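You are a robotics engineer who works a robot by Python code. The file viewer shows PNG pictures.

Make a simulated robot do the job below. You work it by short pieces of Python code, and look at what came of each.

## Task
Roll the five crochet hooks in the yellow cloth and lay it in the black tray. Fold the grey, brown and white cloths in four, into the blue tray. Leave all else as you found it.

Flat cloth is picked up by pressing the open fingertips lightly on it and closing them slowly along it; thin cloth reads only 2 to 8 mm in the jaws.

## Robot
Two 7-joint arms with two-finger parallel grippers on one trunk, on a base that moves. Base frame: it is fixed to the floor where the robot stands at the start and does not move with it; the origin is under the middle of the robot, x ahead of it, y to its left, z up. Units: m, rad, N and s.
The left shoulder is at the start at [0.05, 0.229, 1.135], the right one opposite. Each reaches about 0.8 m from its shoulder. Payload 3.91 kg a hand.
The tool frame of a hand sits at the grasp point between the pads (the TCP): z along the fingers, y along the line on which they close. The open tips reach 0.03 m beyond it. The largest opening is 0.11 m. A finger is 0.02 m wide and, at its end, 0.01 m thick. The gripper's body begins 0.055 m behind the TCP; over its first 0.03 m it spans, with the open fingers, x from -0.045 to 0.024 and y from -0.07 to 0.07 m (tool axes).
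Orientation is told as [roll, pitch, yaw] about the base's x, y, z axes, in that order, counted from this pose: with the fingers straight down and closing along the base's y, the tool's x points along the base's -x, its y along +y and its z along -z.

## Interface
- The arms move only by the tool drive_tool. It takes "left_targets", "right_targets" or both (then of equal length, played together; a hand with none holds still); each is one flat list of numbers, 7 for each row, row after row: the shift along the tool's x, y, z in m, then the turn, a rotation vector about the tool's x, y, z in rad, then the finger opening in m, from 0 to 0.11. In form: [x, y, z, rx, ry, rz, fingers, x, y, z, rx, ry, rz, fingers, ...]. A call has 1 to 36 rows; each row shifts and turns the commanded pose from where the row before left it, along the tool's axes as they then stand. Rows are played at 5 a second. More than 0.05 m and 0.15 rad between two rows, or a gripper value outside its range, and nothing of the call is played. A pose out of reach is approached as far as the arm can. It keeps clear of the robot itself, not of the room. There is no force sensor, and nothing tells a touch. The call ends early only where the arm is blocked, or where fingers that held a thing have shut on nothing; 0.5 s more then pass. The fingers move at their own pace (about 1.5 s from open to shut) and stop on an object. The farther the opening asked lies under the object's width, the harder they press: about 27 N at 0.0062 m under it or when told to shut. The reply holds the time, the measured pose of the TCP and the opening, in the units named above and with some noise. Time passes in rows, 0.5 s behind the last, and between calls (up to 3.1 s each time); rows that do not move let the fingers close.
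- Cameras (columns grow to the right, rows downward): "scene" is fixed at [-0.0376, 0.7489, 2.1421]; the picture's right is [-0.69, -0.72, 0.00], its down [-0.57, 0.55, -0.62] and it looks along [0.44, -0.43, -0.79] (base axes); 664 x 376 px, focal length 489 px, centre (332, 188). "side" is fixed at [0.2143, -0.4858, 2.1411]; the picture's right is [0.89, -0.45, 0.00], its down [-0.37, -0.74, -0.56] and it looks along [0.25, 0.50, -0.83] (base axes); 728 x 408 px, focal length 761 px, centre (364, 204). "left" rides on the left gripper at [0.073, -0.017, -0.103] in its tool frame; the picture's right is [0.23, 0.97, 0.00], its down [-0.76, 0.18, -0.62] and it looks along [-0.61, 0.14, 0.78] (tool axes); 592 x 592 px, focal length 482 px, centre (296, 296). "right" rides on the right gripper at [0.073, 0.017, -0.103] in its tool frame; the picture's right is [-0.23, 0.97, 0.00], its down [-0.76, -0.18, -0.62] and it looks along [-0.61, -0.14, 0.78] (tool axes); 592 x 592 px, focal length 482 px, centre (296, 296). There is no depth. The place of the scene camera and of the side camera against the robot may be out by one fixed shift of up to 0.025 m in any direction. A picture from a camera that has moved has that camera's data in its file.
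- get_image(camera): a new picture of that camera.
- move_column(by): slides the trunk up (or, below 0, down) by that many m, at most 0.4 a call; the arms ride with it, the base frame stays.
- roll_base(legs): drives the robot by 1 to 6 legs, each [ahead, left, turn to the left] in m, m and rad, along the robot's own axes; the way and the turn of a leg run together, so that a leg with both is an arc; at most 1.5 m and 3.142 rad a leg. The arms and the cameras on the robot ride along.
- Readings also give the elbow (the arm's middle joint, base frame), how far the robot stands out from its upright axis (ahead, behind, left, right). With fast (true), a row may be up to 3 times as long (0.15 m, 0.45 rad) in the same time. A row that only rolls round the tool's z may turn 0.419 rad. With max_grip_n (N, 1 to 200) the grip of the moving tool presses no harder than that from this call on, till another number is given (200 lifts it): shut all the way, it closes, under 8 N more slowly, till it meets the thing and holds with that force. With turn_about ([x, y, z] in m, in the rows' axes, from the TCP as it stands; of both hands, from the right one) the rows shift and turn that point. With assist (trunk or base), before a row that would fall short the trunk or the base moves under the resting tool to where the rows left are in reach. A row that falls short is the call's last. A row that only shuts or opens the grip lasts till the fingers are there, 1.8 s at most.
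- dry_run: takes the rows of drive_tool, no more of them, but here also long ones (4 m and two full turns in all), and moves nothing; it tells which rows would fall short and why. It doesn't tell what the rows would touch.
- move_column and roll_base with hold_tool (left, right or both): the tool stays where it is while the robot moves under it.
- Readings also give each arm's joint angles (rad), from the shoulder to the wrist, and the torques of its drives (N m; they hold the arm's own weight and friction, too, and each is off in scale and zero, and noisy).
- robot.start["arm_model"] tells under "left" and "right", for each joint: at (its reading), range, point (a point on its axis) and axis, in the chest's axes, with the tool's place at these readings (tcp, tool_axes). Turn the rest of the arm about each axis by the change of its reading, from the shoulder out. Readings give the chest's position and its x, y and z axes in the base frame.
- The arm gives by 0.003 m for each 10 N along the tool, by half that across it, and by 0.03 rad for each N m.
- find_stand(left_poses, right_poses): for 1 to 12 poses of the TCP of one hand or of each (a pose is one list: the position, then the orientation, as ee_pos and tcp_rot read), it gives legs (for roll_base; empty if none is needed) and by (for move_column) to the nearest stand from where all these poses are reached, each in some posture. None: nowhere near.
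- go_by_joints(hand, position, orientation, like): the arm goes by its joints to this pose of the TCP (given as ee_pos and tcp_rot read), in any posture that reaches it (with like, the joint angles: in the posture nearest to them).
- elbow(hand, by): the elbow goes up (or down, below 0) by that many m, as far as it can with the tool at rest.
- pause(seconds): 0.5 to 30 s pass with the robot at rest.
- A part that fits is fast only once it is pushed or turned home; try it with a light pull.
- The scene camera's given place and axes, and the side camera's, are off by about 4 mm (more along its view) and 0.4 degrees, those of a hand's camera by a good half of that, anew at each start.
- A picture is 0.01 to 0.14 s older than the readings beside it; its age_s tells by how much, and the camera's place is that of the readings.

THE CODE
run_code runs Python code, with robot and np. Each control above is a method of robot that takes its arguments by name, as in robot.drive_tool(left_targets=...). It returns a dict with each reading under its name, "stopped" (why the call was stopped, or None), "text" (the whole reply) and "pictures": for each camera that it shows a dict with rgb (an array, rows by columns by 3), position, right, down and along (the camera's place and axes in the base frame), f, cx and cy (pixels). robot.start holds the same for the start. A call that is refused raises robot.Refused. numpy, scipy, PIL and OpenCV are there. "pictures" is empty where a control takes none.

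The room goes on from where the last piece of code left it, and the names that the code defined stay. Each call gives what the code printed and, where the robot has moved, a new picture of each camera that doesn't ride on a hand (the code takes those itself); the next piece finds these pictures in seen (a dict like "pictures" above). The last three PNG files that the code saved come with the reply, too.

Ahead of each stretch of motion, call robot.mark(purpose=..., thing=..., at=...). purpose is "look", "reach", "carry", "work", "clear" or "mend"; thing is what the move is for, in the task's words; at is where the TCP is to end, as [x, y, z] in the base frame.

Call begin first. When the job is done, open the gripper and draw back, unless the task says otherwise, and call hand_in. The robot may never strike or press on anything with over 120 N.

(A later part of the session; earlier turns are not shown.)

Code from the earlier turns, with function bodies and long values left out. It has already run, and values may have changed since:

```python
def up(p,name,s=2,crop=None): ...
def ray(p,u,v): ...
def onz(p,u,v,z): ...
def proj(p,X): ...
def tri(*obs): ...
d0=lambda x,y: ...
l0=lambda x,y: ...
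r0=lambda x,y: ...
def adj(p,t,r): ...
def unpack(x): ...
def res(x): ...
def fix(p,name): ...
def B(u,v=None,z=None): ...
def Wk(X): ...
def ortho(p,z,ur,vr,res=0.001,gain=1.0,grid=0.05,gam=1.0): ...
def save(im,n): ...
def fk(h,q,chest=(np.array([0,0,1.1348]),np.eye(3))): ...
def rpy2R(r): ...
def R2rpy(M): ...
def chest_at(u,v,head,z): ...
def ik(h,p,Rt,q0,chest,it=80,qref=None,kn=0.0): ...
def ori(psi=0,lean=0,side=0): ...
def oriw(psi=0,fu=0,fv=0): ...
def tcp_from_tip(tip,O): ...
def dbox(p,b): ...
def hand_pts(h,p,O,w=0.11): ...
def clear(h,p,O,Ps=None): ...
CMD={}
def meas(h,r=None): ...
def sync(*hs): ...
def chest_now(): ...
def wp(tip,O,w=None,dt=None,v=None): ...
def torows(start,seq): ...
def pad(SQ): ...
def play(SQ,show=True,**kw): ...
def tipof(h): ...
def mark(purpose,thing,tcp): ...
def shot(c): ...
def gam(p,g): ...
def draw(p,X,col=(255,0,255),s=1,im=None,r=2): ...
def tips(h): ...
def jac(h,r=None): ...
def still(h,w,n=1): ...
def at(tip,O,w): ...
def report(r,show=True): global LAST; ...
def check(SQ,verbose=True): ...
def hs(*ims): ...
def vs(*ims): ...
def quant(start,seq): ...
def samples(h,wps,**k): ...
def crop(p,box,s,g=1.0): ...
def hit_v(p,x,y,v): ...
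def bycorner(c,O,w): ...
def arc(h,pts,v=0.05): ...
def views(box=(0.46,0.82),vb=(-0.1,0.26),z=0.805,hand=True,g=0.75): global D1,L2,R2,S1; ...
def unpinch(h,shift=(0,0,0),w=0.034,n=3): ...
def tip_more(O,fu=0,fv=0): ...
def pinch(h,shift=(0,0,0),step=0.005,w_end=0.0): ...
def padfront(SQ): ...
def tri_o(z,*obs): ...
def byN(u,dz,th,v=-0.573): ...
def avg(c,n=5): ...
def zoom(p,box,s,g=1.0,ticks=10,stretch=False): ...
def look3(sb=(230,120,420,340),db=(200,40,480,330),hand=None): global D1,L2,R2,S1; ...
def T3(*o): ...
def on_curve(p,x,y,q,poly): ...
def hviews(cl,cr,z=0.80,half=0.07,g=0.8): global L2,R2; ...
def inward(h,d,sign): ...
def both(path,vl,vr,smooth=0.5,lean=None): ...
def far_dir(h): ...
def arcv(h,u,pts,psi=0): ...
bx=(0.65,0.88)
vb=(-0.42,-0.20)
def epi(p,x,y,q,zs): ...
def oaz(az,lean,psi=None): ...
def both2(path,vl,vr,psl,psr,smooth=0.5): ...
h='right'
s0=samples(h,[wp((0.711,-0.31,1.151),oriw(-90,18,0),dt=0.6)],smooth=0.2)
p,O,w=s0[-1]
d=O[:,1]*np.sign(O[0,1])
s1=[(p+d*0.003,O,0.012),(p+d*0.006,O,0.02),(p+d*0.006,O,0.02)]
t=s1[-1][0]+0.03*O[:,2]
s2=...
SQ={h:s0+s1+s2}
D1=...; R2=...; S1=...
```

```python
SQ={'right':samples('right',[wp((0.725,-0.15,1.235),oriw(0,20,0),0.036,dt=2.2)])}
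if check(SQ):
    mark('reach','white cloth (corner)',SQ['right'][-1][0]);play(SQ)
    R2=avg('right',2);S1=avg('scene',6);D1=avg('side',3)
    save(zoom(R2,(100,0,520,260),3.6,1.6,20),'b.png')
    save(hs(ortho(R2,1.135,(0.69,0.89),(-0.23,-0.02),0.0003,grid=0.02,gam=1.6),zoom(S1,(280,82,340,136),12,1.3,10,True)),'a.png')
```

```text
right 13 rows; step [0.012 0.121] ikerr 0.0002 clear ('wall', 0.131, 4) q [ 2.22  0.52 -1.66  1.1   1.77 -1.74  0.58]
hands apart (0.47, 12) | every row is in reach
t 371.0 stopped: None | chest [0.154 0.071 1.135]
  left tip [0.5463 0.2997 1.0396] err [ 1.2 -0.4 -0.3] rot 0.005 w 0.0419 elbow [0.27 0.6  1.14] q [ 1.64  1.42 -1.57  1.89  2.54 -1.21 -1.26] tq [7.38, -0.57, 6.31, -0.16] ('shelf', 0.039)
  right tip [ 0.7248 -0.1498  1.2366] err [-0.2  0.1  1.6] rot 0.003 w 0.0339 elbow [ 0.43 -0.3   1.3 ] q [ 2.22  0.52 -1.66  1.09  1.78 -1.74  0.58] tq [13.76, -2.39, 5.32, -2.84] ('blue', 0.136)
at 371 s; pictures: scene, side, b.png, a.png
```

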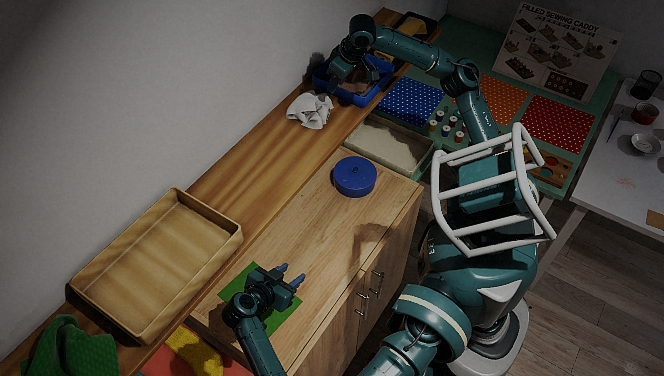

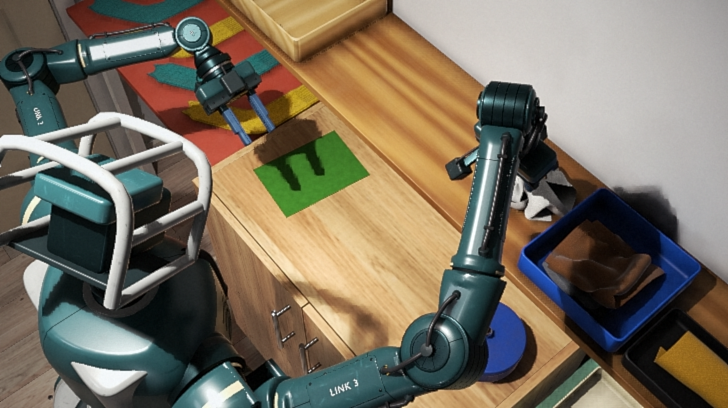

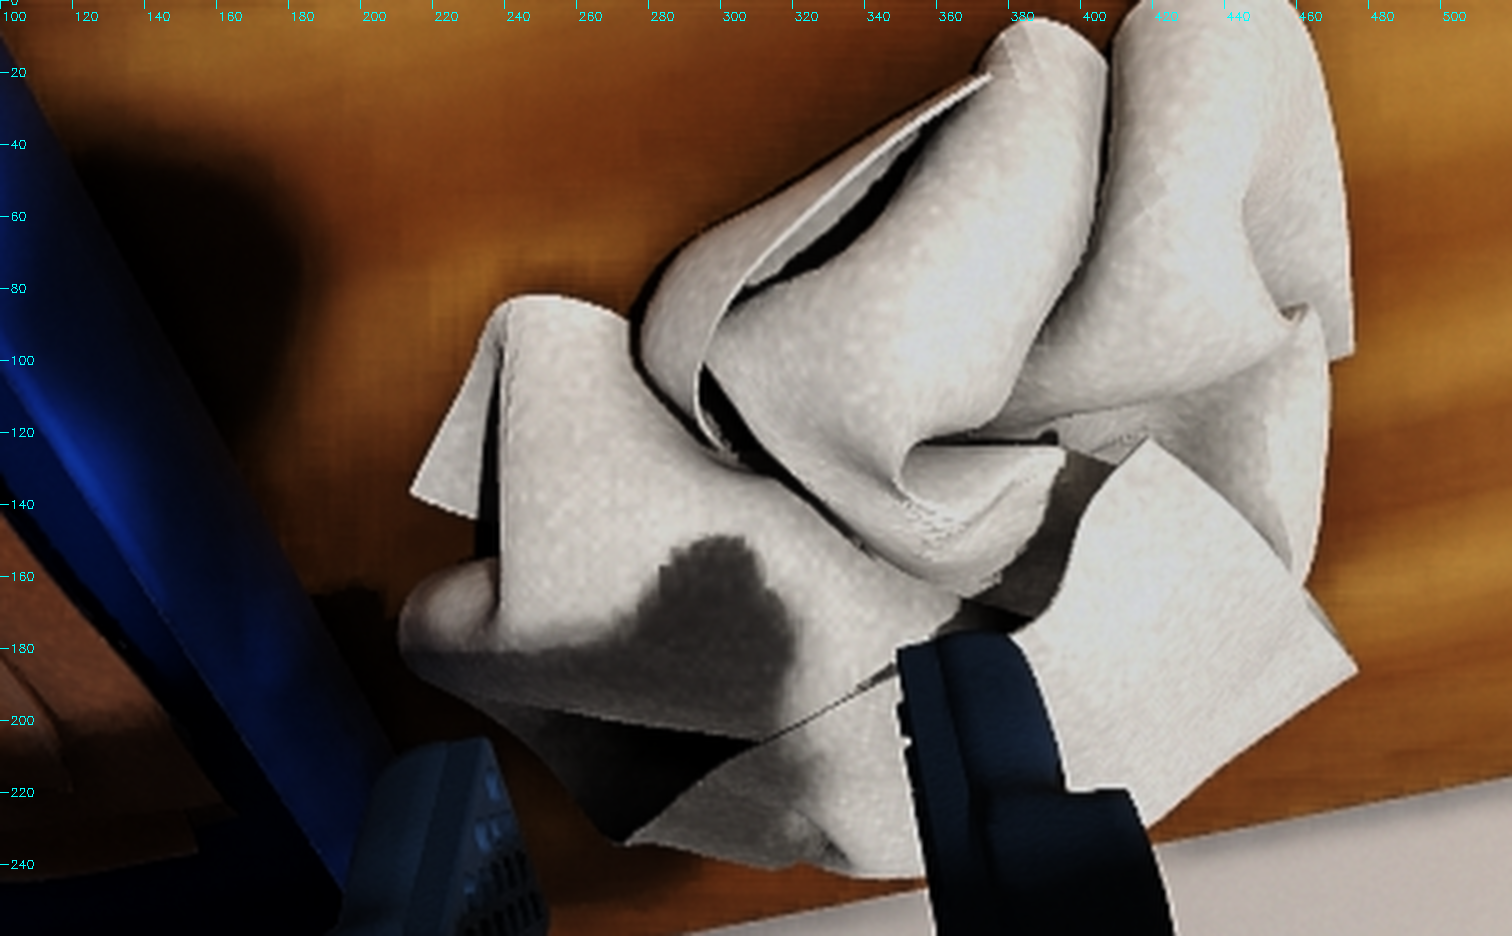

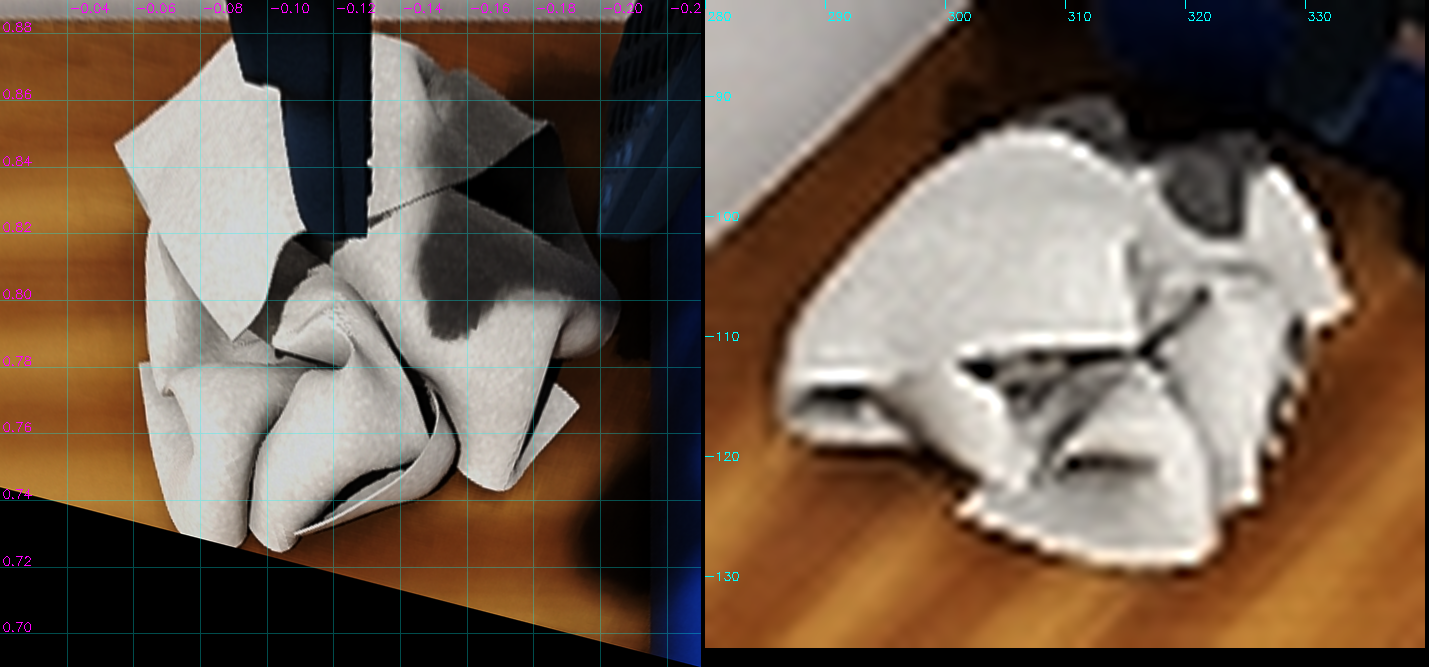

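```python
print('W1',T3((R2,214,136),(D1,551.5,221)))
print('W2',T3((R2,419,121),(S1,301.3,112.2)),T3((R2,419,121),(D1,503,171.5)))
print('W4',T3((R2,476,98),(S1,301,124.5),(D1,495.5,163.5)))
print('W3',T3((R2,375,21),(D1,490,197.5)),T3((R2,375,21),(S1,324.5,123.5)))
edge=[(490,197.5),(497,198.5),(505,200.5),(514,203),(520,202),(521,194),(522,186)]
for q in[(375,21),(355,34),(335,50),(315,70),(300,88),(294,103),(296,120)]: print(q,on_curve(R2,*q,D1,edge))
print('lobe',T3((R2,388,6),(D1,488,194)))
Rw=R2
save(hs(zoom(R2,(265,0,425,140),6,1.3,10),zoom(R2,(380,40,500,200),5.2,1.8,10)),'b.png')
```

```text
W1 (array([ 0.7739, -0.196 ,  1.1267]), [0.0002, 0.0002])
W2 (array([ 0.7999, -0.0899,  1.1359]), [0.0101, 0.0101]) (array([ 0.753 , -0.098 ,  1.1744]), [0.0001, 0.0001])
W4 (array([ 0.7855, -0.0592,  1.1296]), [0.0005, 0.0006, 0.0008])
W3 (array([ 0.7195, -0.1099,  1.1487]), [0.0021, 0.0021]) (array([ 0.7361, -0.1067,  1.1229]), [0.0008, 0.0008])
(375, 21) (array([ 0.7334, -0.1075,  1.1291]), 0.0)
(355, 34) (array([ 0.7281, -0.1177,  1.1436]), 0.0)
(335, 50) (array([ 0.7291, -0.127 ,  1.1496]), 0.1)
(315, 70) (array([ 0.7376, -0.1366,  1.1467]), 0.1)
(300, 88) (array([ 0.742 , -0.1444,  1.15  ]), 0.0)
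(294, 103) (array([ 0.745 , -0.1481,  1.1549]), 0.1)
(296, 120) (array([ 0.7426, -0.1479,  1.1694]), 0.1)
lobe (array([ 0.7158, -0.1053,  1.1531]), [0.0008, 0.0008])
at 371 s; pictures: b.png
```

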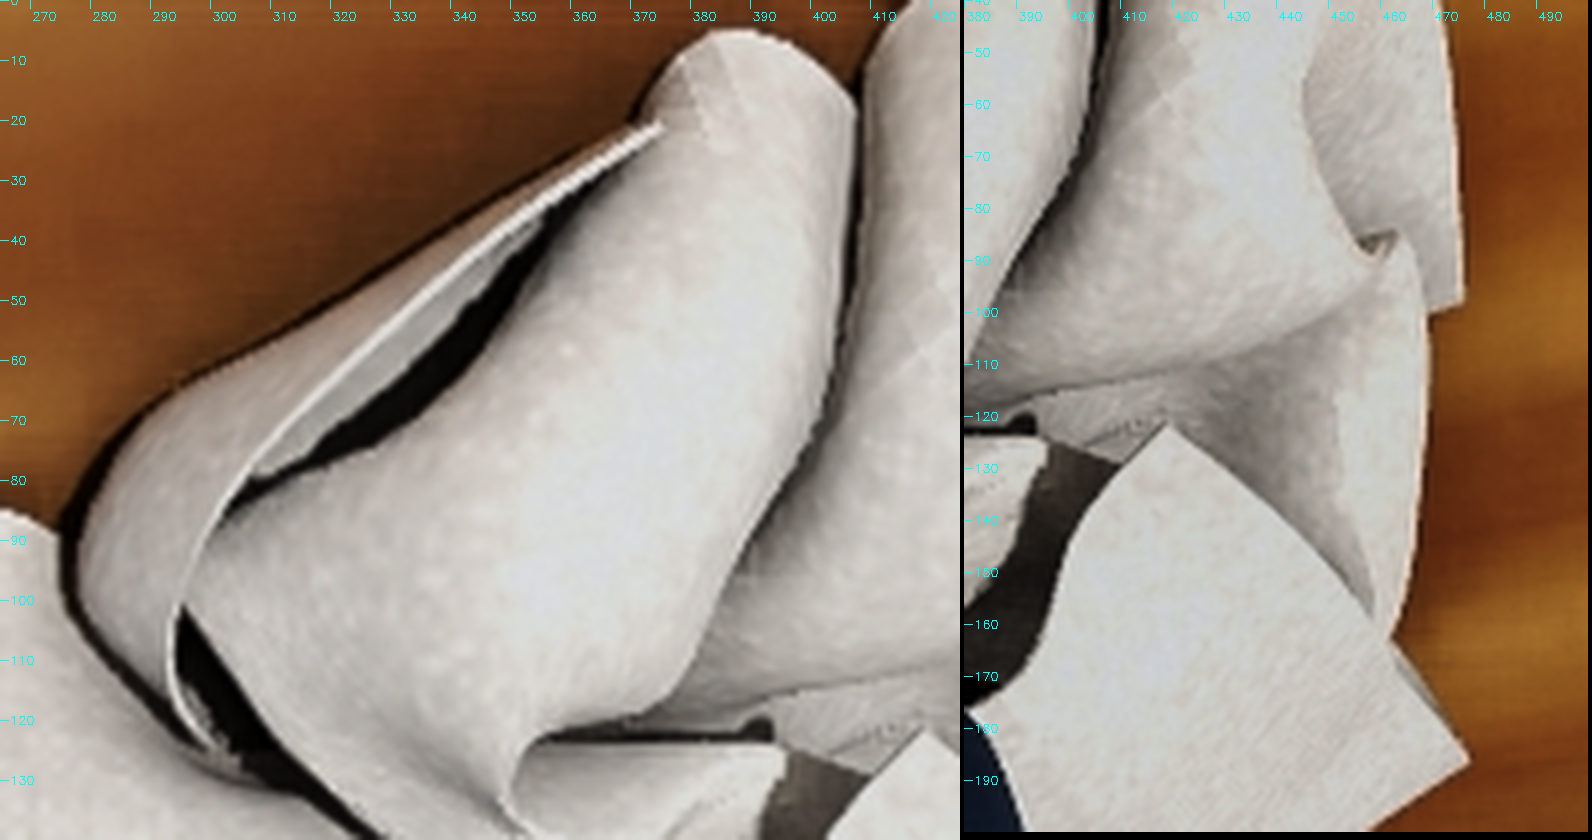

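```python
for nm,q in(('W2',(419,121)),('W3',(375,21)),('e1',(400,141)),('e2',(390,173)),('e3',(458,157)),('e4',(477,186)),('lobe1',(395,125)),('lobe2',(360,160))):
    print(nm,[(z,Wk(onz(R2,*q,z)).round(3)[:2].tolist(),proj(S1,onz(R2,*q,z)).round(1).tolist(),proj(D1,onz(R2,*q,z)).round().tolist()) for z in(1.14,1.155,1.17,1.185)])
```

```text
W2 [(1.14, [0.783, -0.091], [308.0, 116.1], [509.0, 172.0]), (1.155, [0.77, -0.094], [312.1, 113.4], [507.0, 172.0]), (1.17, [0.757, -0.097], [316.3, 110.7], [504.0, 172.0]), (1.185, [0.744, -0.1], [320.5, 107.9], [501.0, 171.0])]
W3 [(1.14, [0.727, -0.109], [327.2, 119.9], [493.0, 197.0]), (1.155, [0.718, -0.111], [330.1, 117.0], [491.0, 195.0]), (1.17, [0.709, -0.113], [333.0, 114.0], [489.0, 193.0]), (1.185, [0.701, -0.114], [335.9, 110.9], [488.0, 191.0])]
e1 [(1.14, [0.793, -0.1], [307.1, 112.9], [518.0, 173.0]), (1.155, [0.779, -0.103], [311.2, 110.4], [515.0, 172.0]), (1.17, [0.766, -0.105], [315.5, 107.9], [511.0, 172.0]), (1.185, [0.752, -0.108], [319.8, 105.4], [508.0, 172.0])]
e2 [(1.14, [0.815, -0.107], [302.4, 108.9], [530.0, 168.0]), (1.155, [0.799, -0.109], [306.8, 106.7], [526.0, 168.0]), (1.17, [0.784, -0.111], [311.3, 104.5], [522.0, 168.0]), (1.185, [0.768, -0.113], [316.0, 102.2], [517.0, 168.0])]
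e3 [(1.14, [0.814, -0.069], [295.3, 116.3], [513.0, 155.0]), (1.155, [0.798, -0.074], [300.2, 113.6], [510.0, 156.0]), (1.17, [0.783, -0.079], [305.3, 110.9], [507.0, 157.0]), (1.185, [0.767, -0.084], [310.4, 108.1], [504.0, 158.0])]
e4 [(1.14, [0.84, -0.056], [285.3, 115.4], [519.0, 142.0]), (1.155, [0.823, -0.062], [290.9, 112.7], [515.0, 144.0]), (1.17, [0.806, -0.068], [296.6, 110.1], [512.0, 146.0]), (1.185, [0.788, -0.074], [302.5, 107.3], [509.0, 147.0])]
lobe1 [(1.14, [0.782, -0.103], [310.6, 113.9], [514.0, 177.0]), (1.155, [0.769, -0.105], [314.5, 111.4], [511.0, 176.0]), (1.17, [0.756, -0.107], [318.5, 108.8], [508.0, 176.0]), (1.185, [0.743, -0.11], [322.6, 106.2], [505.0, 175.0])]
lobe2 [(1.14, [0.8, -0.122], [309.4, 107.7], [531.0, 179.0]), (1.155, [0.786, -0.123], [313.3, 105.6], [527.0, 178.0]), (1.17, [0.772, -0.124], [317.4, 103.5], [522.0, 177.0]), (1.185, [0.757, -0.125], [321.5, 101.3], [518.0, 177.0])]
at 371 s; pictures: none, as the robot has not moved
```

```python
OG=oaz(8,50,psi=98)
SQ={'right':samples('right',[wp((0.722,-0.115,1.225),oaz(8,38,psi=55),0.03,dt=1.5),wp((0.728,-0.100,1.203),OG,0.03,dt=1.3)])}
if check(SQ):
    mark('reach','white cloth (corner)',SQ['right'][-1][0]);play(SQ)
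    R2=avg('right',2);S1=avg('scene',6);D1=avg('side',3)
    save(zoom(R2,(100,0,500,340),3,1.4,20),'b.png')
    save(hs(zoom(D1,(440,120,585,230),6,1.3,10,True),zoom(S1,(280,82,350,145),11,1.2,10,True)),'a.png')
```

```text
right 16 rows; step [0.005 0.132] ikerr 0.0001 clear ('shelf', 0.085, 15) q [ 2.17  0.79 -1.66  1.78  1.38 -1.25 -0.65]
hands apart (0.418, 11) | every row is in reach
t 374.4 stopped: None | chest [0.154 0.071 1.135]
  left tip [0.5464 0.2996 1.0396] err [ 1.3 -0.4 -0.3] rot 0.005 w 0.0419 elbow [0.27 0.6  1.14] q [ 1.64  1.42 -1.57  1.89  2.54 -1.21 -1.26] tq [7.19, -0.42, 6.32, -0.18] ('shelf', 0.039)
  right tip [ 0.7271 -0.0996  1.2047] err [-0.9  0.3  1.6] rot 0.004 w 0.0301 elbow [ 0.4  -0.36  1.27] q [ 2.18  0.78 -1.66  1.78  1.38 -1.25 -0.65] tq [10.96, -2.08, 6.29, -3.06] ('shelf', 0.086)
at 374 s; pictures: scene, side, b.png, a.png
```

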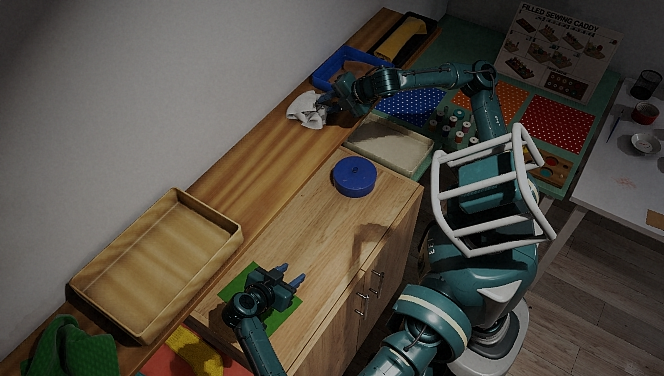

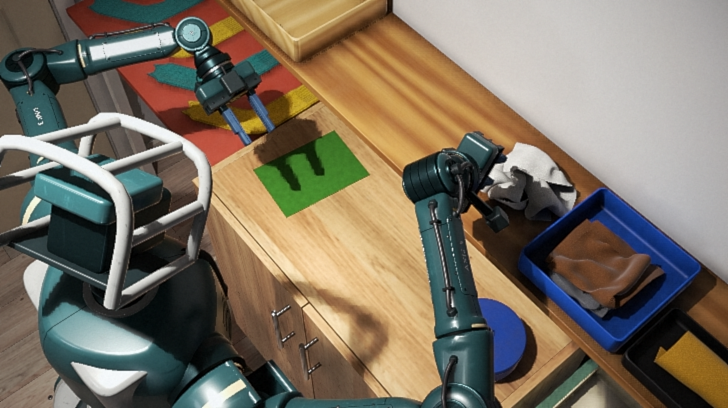

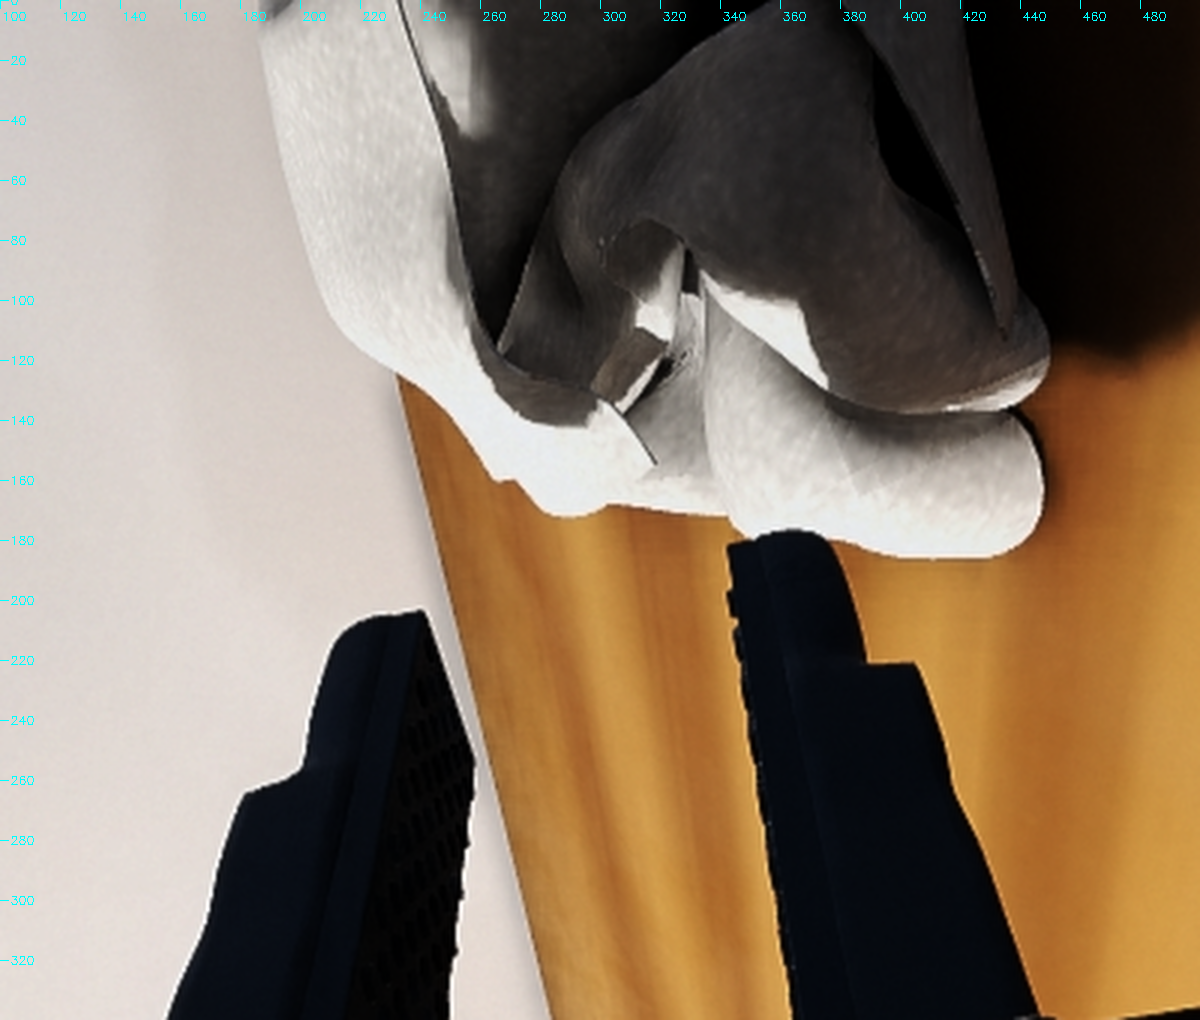

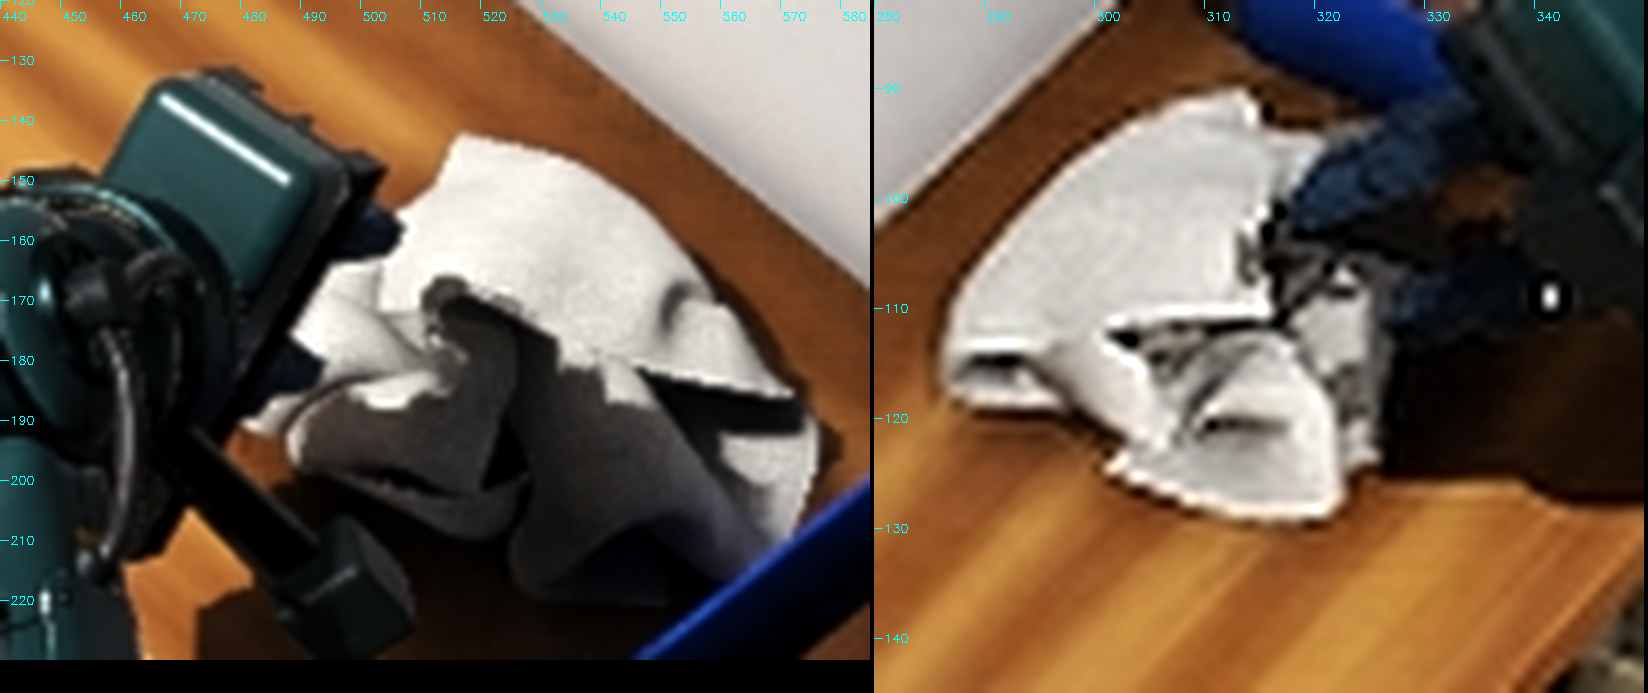

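```python
Wc,e=T3((R2,318.5,155),(Rw,419,121));print('W2',Wc,e,T3((R2,318.5,155),(Rw,419,121),(S1,316,111),(D1,503,171.5)))
eR=[(318.5,155),(305,135),(290,129),(275,124),(262,110),(255,90),(250,55),(240,20)]
for q in[(408,132),(400,141),(396,157),(390,173)]: print('right edge',q,on_curve(Rw,*q,R2,eR))
print('midlobe tip',T3((R2,306,137),(Rw,395,125)))
crest=[(335,95),(335,140),(341,165),(352,178)]
for q in[(385,117),(420,110),(450,96)]: print('front lobe crest',q,on_curve(Rw,*q,R2,crest))
save(zoom(R2,(230,60,390,200),7,2.5,10),'b.png')
```

```text
W2 [ 0.7541 -0.0974  1.1723] [0.0007, 0.0007] (array([ 0.7564, -0.0961,  1.1699]), [0.0008, 0.0011, 0.0004, 0.0003])
right edge (408, 132) (array([ 0.7606, -0.102 ,  1.171 ]), 0.2)
right edge (400, 141) (array([ 0.7604, -0.1063,  1.1755]), 0.4)
right edge (396, 157) (array([ 0.7651, -0.109 ,  1.1796]), 0.1)
right edge (390, 173) (array([ 0.7747, -0.1119,  1.1788]), 0.3)
midlobe tip (array([ 0.7484, -0.109 ,  1.1799]), [0.0008, 0.0008])
front lobe crest (385, 117) (array([ 0.7679, -0.1086,  1.1496]), 2.8)
front lobe crest (420, 110) (array([ 0.7694, -0.092 ,  1.1485]), 0.1)
front lobe crest (450, 96) (array([ 0.7622, -0.0795,  1.1523]), 0.3)
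at 374 s; pictures: b.png
```

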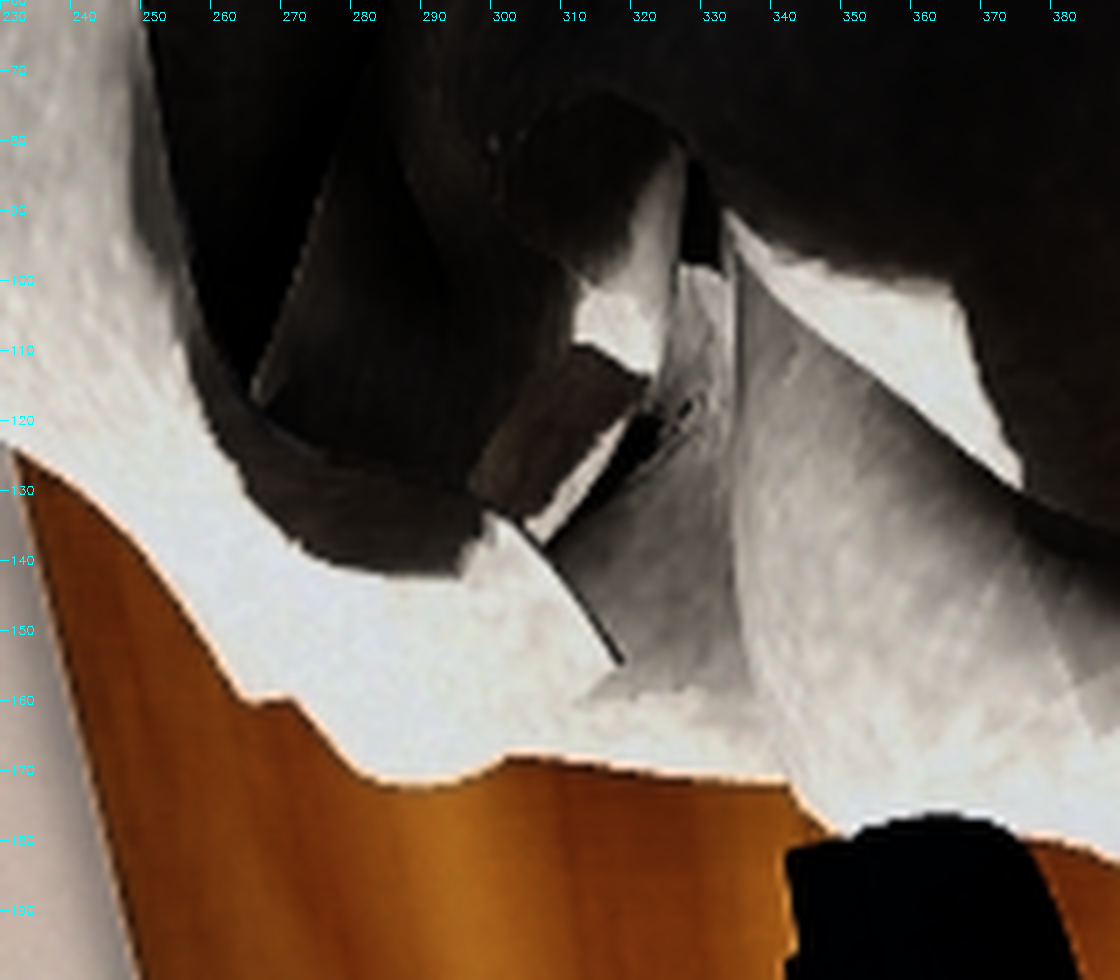

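```python
SQ={'right':samples('right',[wp((0.776,-0.094,1.1695),OG,dt=1.0)])}
if check(SQ):
    mark('reach','white cloth (corner)',SQ['right'][-1][0]);play(SQ)
    R2=avg('right',2);D1=avg('side',3);S1=avg('scene',4)
    save(zoom(R2,(170,80,430,320),4,0.9,20),'b.png')
    save(hs(zoom(D1,(460,120,585,230),6,1.0,10,True),zoom(S1,(280,82,350,145),11,1.0,10,True)),'a.png')
```

```text
right 7 rows; step [0.012 0.   ] ikerr 0.0001 clear ('shelf', 0.045, 6) q [ 2.08  0.71 -1.71  1.65  1.32 -1.14 -0.67]
hands apart (0.418, 5) | every row is in reach
t 376.1 stopped: None | chest [0.154 0.071 1.135]
  left tip [0.5463 0.2997 1.0397] err [ 1.2 -0.4 -0.2] rot 0.005 w 0.0419 elbow [0.27 0.6  1.14] q [ 1.64  1.42 -1.57  1.89  2.54 -1.21 -1.26] tq [7.38, -0.59, 6.47, -0.19] ('shelf', 0.039)
  right tip [ 0.7753 -0.0926  1.1704] err [-0.8  1.4  0.9] rot 0.001 w 0.0301 elbow [ 0.42 -0.35  1.25] q [ 2.07  0.71 -1.69  1.65  1.31 -1.15 -0.67] tq [12.55, -1.91, 6.74, -2.86] ('shelf', 0.045)
at 376 s; pictures: scene, side, b.png, a.png
```

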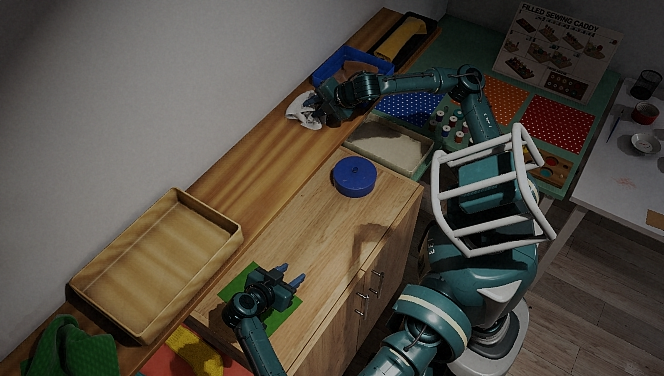

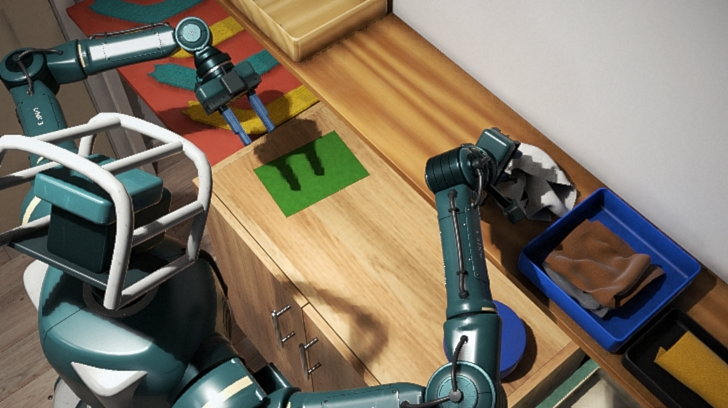

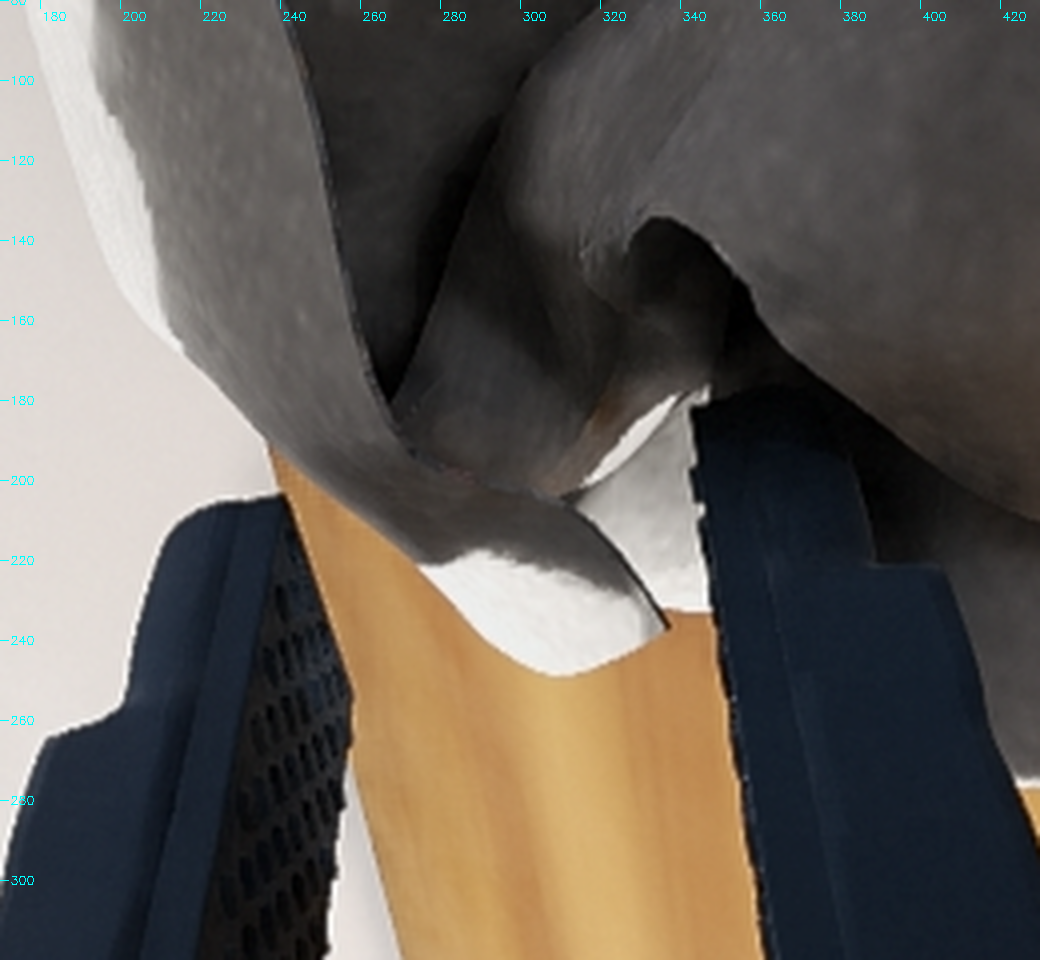

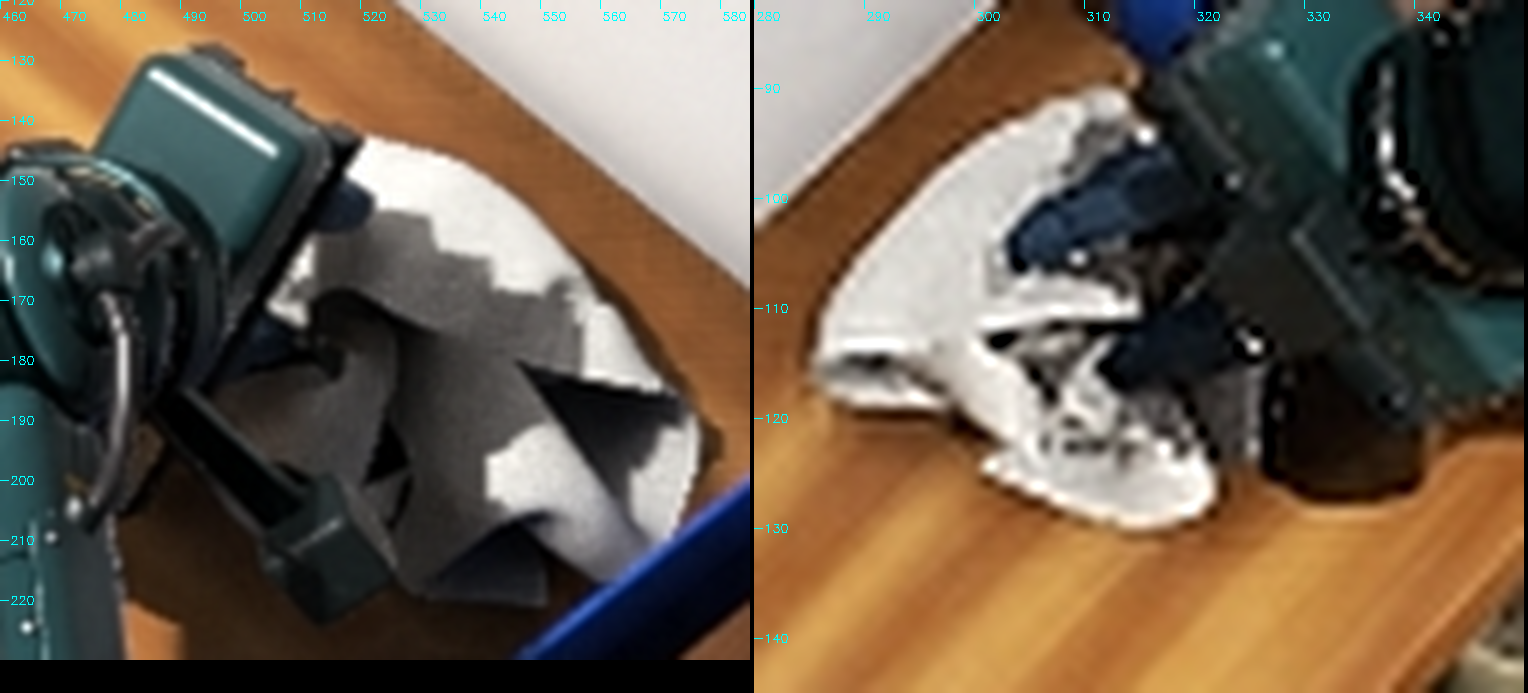

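```python
p,O=meas('right');tip=p+0.03*O[:,2]
def tf(X): return (O.T@(np.asarray(X)-tip)).round(4)
X,e=T3((R2,337,237),(Rw,419,121));print('corner',X,e,tf(X))
for q in[(395,125),(380,124),(365,123)]:
    X,e=on_curve(Rw,*q,R2,[(347,176),(335,188),(322,198),(312,203),(300,210),(290,216)]);print(q,X,e,tf(X))
for q in[(395,125),(388,140),(378,155),(362,164)]:
    print(q,[(z,proj(R2,onz(Rw,*q,z)).round().tolist(),tf(Wk(onz(Rw,*q,z))).tolist()) for z in(1.15,1.16,1.17)])
```

```text
corner [ 0.7535 -0.098   1.1739] [0.0001, 0.0001] [ 0.0023  0.0117 -0.0193]
(395, 125) [ 0.7626 -0.1062  1.1626] 0.4 [ 0.0117  0.0153 -0.006 ]
(380, 124) [ 0.7545 -0.1135  1.1692] 0.4 [ 0.0178  0.016  -0.0172]
(365, 123) [ 0.7464 -0.1203  1.1762] 0.2 [ 0.0234  0.0164 -0.0286]
(395, 125) [(1.15, [346.0, 158.0], [0.0113, 0.0179, 0.0105]), (1.16, [342.0, 177.0], [0.0116, 0.0158, -0.0027]), (1.17, [338.0, 199.0], [0.0119, 0.0138, -0.0158])]
(388, 140) [(1.15, [326.0, 140.0], [0.0161, 0.013, 0.0164]), (1.16, [323.0, 158.0], [0.0162, 0.0112, 0.0029]), (1.17, [318.0, 179.0], [0.0162, 0.0095, -0.0106])]
(378, 155) [(1.15, [307.0, 117.0], [0.0228, 0.0082, 0.0221]), (1.16, [303.0, 134.0], [0.0225, 0.0067, 0.0083]), (1.17, [298.0, 155.0], [0.0222, 0.0052, -0.0055])]
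(362, 164) [(1.15, [295.0, 87.0], [0.0318, 0.0066, 0.024]), (1.16, [291.0, 105.0], [0.031, 0.0051, 0.0101]), (1.17, [286.0, 125.0], [0.0302, 0.0037, -0.0038])]
at 376 s; pictures: none, as the robot has not moved
```

```python
O=CMD['right'][1];sh=-O[:,0]*0.0025-O[:,1]*0.002
mark('reach','white cloth (corner)',CMD['right'][0]+sh)
play({'right':pinch('right',sh,step=0.007)})
R2=shot('right');save(zoom(R2,(170,80,430,320),3,0.9,20),'b.png')
```

```text
t 377.6 stopped: None | chest [0.154 0.071 1.135]
  left tip [0.5463 0.2997 1.0397] err [ 1.2 -0.4 -0.2] rot 0.005 w 0.0419 elbow [0.27 0.6  1.14] q [ 1.64  1.42 -1.57  1.89  2.54 -1.21 -1.26] tq [7.43, -0.55, 6.41, -0.1] ('shelf', 0.039)
  right tip [ 0.7767 -0.0911  1.173 ] err [-0.2  0.2  2. ] rot 0.002 w 0.0018 elbow [ 0.42 -0.34  1.25] q [ 2.07  0.7  -1.69  1.64  1.31 -1.16 -0.67] tq [12.67, -2.24, 6.99, -2.71] ('shelf', 0.048)
at 378 s; pictures: scene, side, b.png
```

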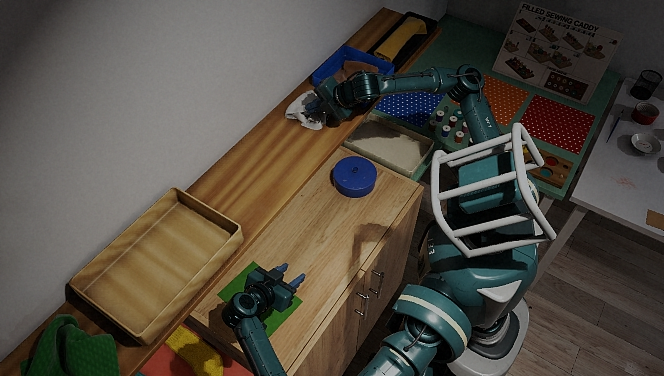

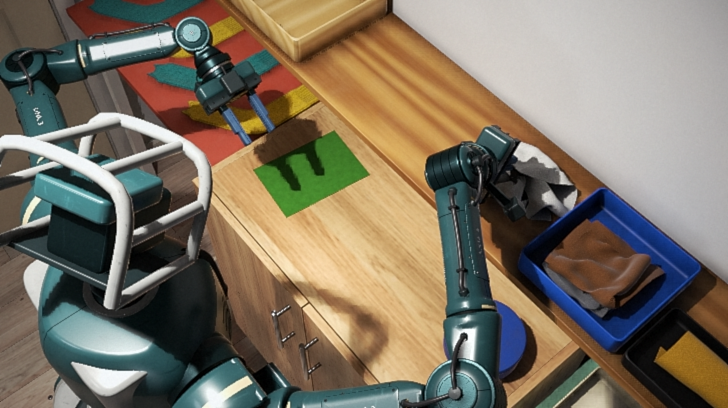

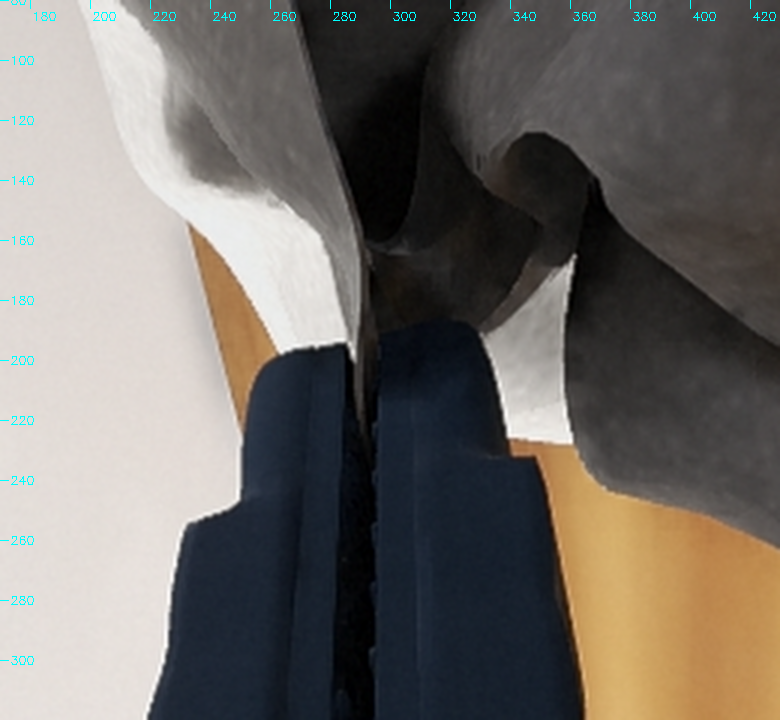

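```python
SQ={'right':samples('right',[wp((0.772,-0.08,1.24),oriw(96,48,8),dt=0.8),wp((0.72,-0.07,1.335),oriw(94,46,12),dt=0.9),wp((0.61,-0.08,1.39),oriw(90,38,24),dt=1.0),wp((0.53,-0.095,1.385),oriw(88,30,30),dt=0.8),wp((0.555,-0.108,1.27),oriw(84,32,10),dt=1.1),wp((0.588,-0.113,1.205),oriw(80,32,-6),dt=1.0)],smooth=0.7)}
if check(SQ):
    mark('carry','white cloth',SQ['right'][-1][0]);play(SQ)
```

```text
right 32 rows; step [0.024 0.06 ] ikerr 0.0002 clear ('shelf', 0.049, 0) q [ 2.35  0.77 -1.59  1.95  1.73 -1.73 -0.25]
hands apart (0.415, 1) | every row is in reach
t 384.4 stopped: None | chest [0.154 0.071 1.136]
  left tip [0.5463 0.2997 1.0396] err [ 1.3 -0.3 -0.3] rot 0.003 w 0.0419 elbow [0.27 0.6  1.14] q [ 1.63  1.42 -1.57  1.89  2.54 -1.21 -1.26] tq [7.62, -0.46, 6.2, -0.12] ('shelf', 0.039)
  right tip [ 0.5878 -0.1125  1.206 ] err [-0.3  0.6  1. ] rot 0.003 w 0.0018 elbow [ 0.37 -0.36  1.3 ] q [ 2.35  0.77 -1.59  1.95  1.73 -1.73 -0.25] tq [8.86, -2.19, 5.27, -3.68] ('blue', 0.176)
at 384 s; pictures: scene, side
```

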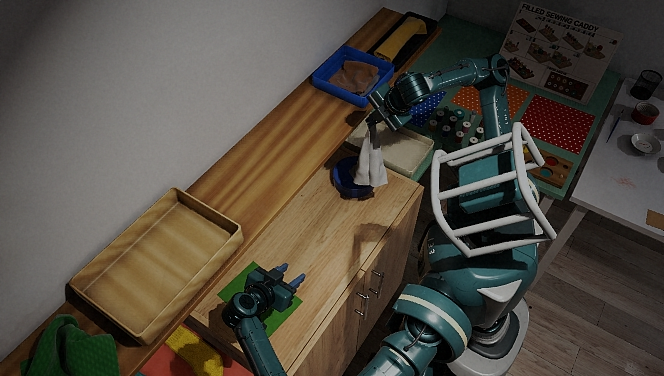

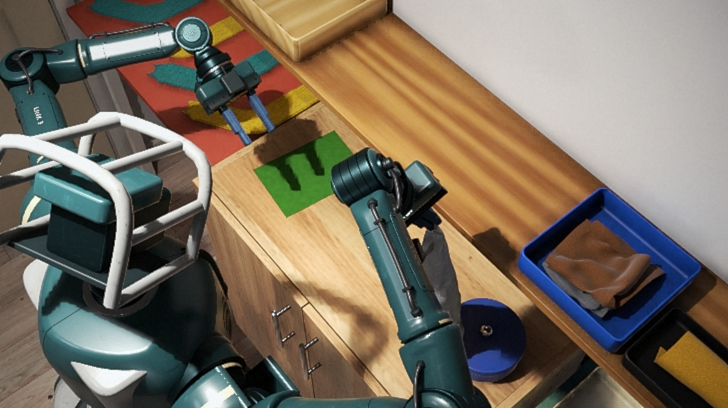

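```python
S1=avg('scene',4);D1=avg('side',3);L2=avg('left',2);R2=shot('right')
save(hs(zoom(S1,(325,110,425,235),7,0.7,10),zoom(D1,(380,170,510,350),4.7,0.9,10)),'a.png')
save(hs(zoom(L2,(160,20,420,370),2.4,0.9,20),gam(R2,0.9)['rgb']),'b.png')
```

```text
at 387 s; pictures: a.png, b.png
```

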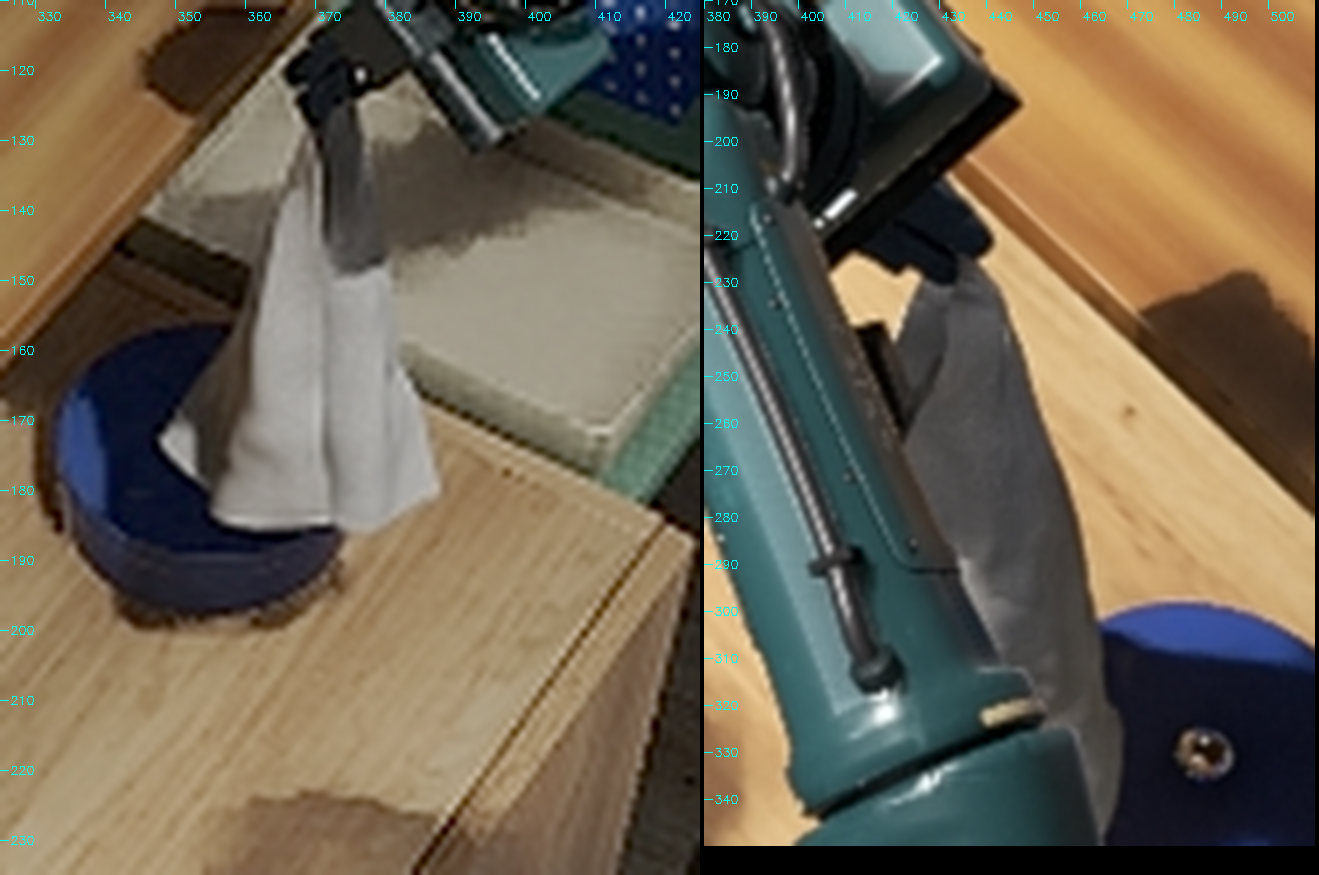

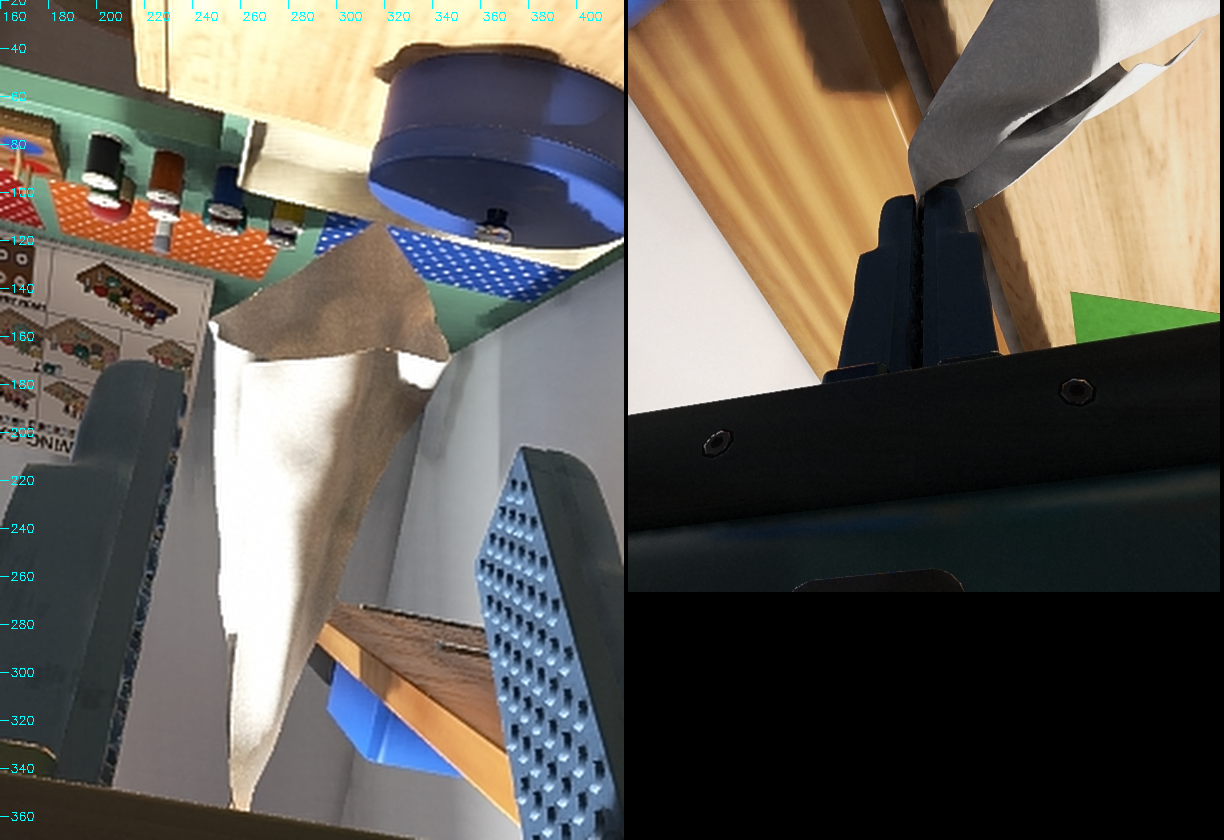

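```python
S1=avg('scene',10);R2=avg('right',3);L2=avg('left',3)
save(hs(zoom(S1,(342,115,395,195),11,1.3,10,True),zoom(L2,(235,105,360,300),4.5,2.5,10)),'a.png')
save(zoom(R2,(270,0,592,230),4.5,1.3,20),'b.png')
```

```text
at 388 s; pictures: a.png, b.png
```

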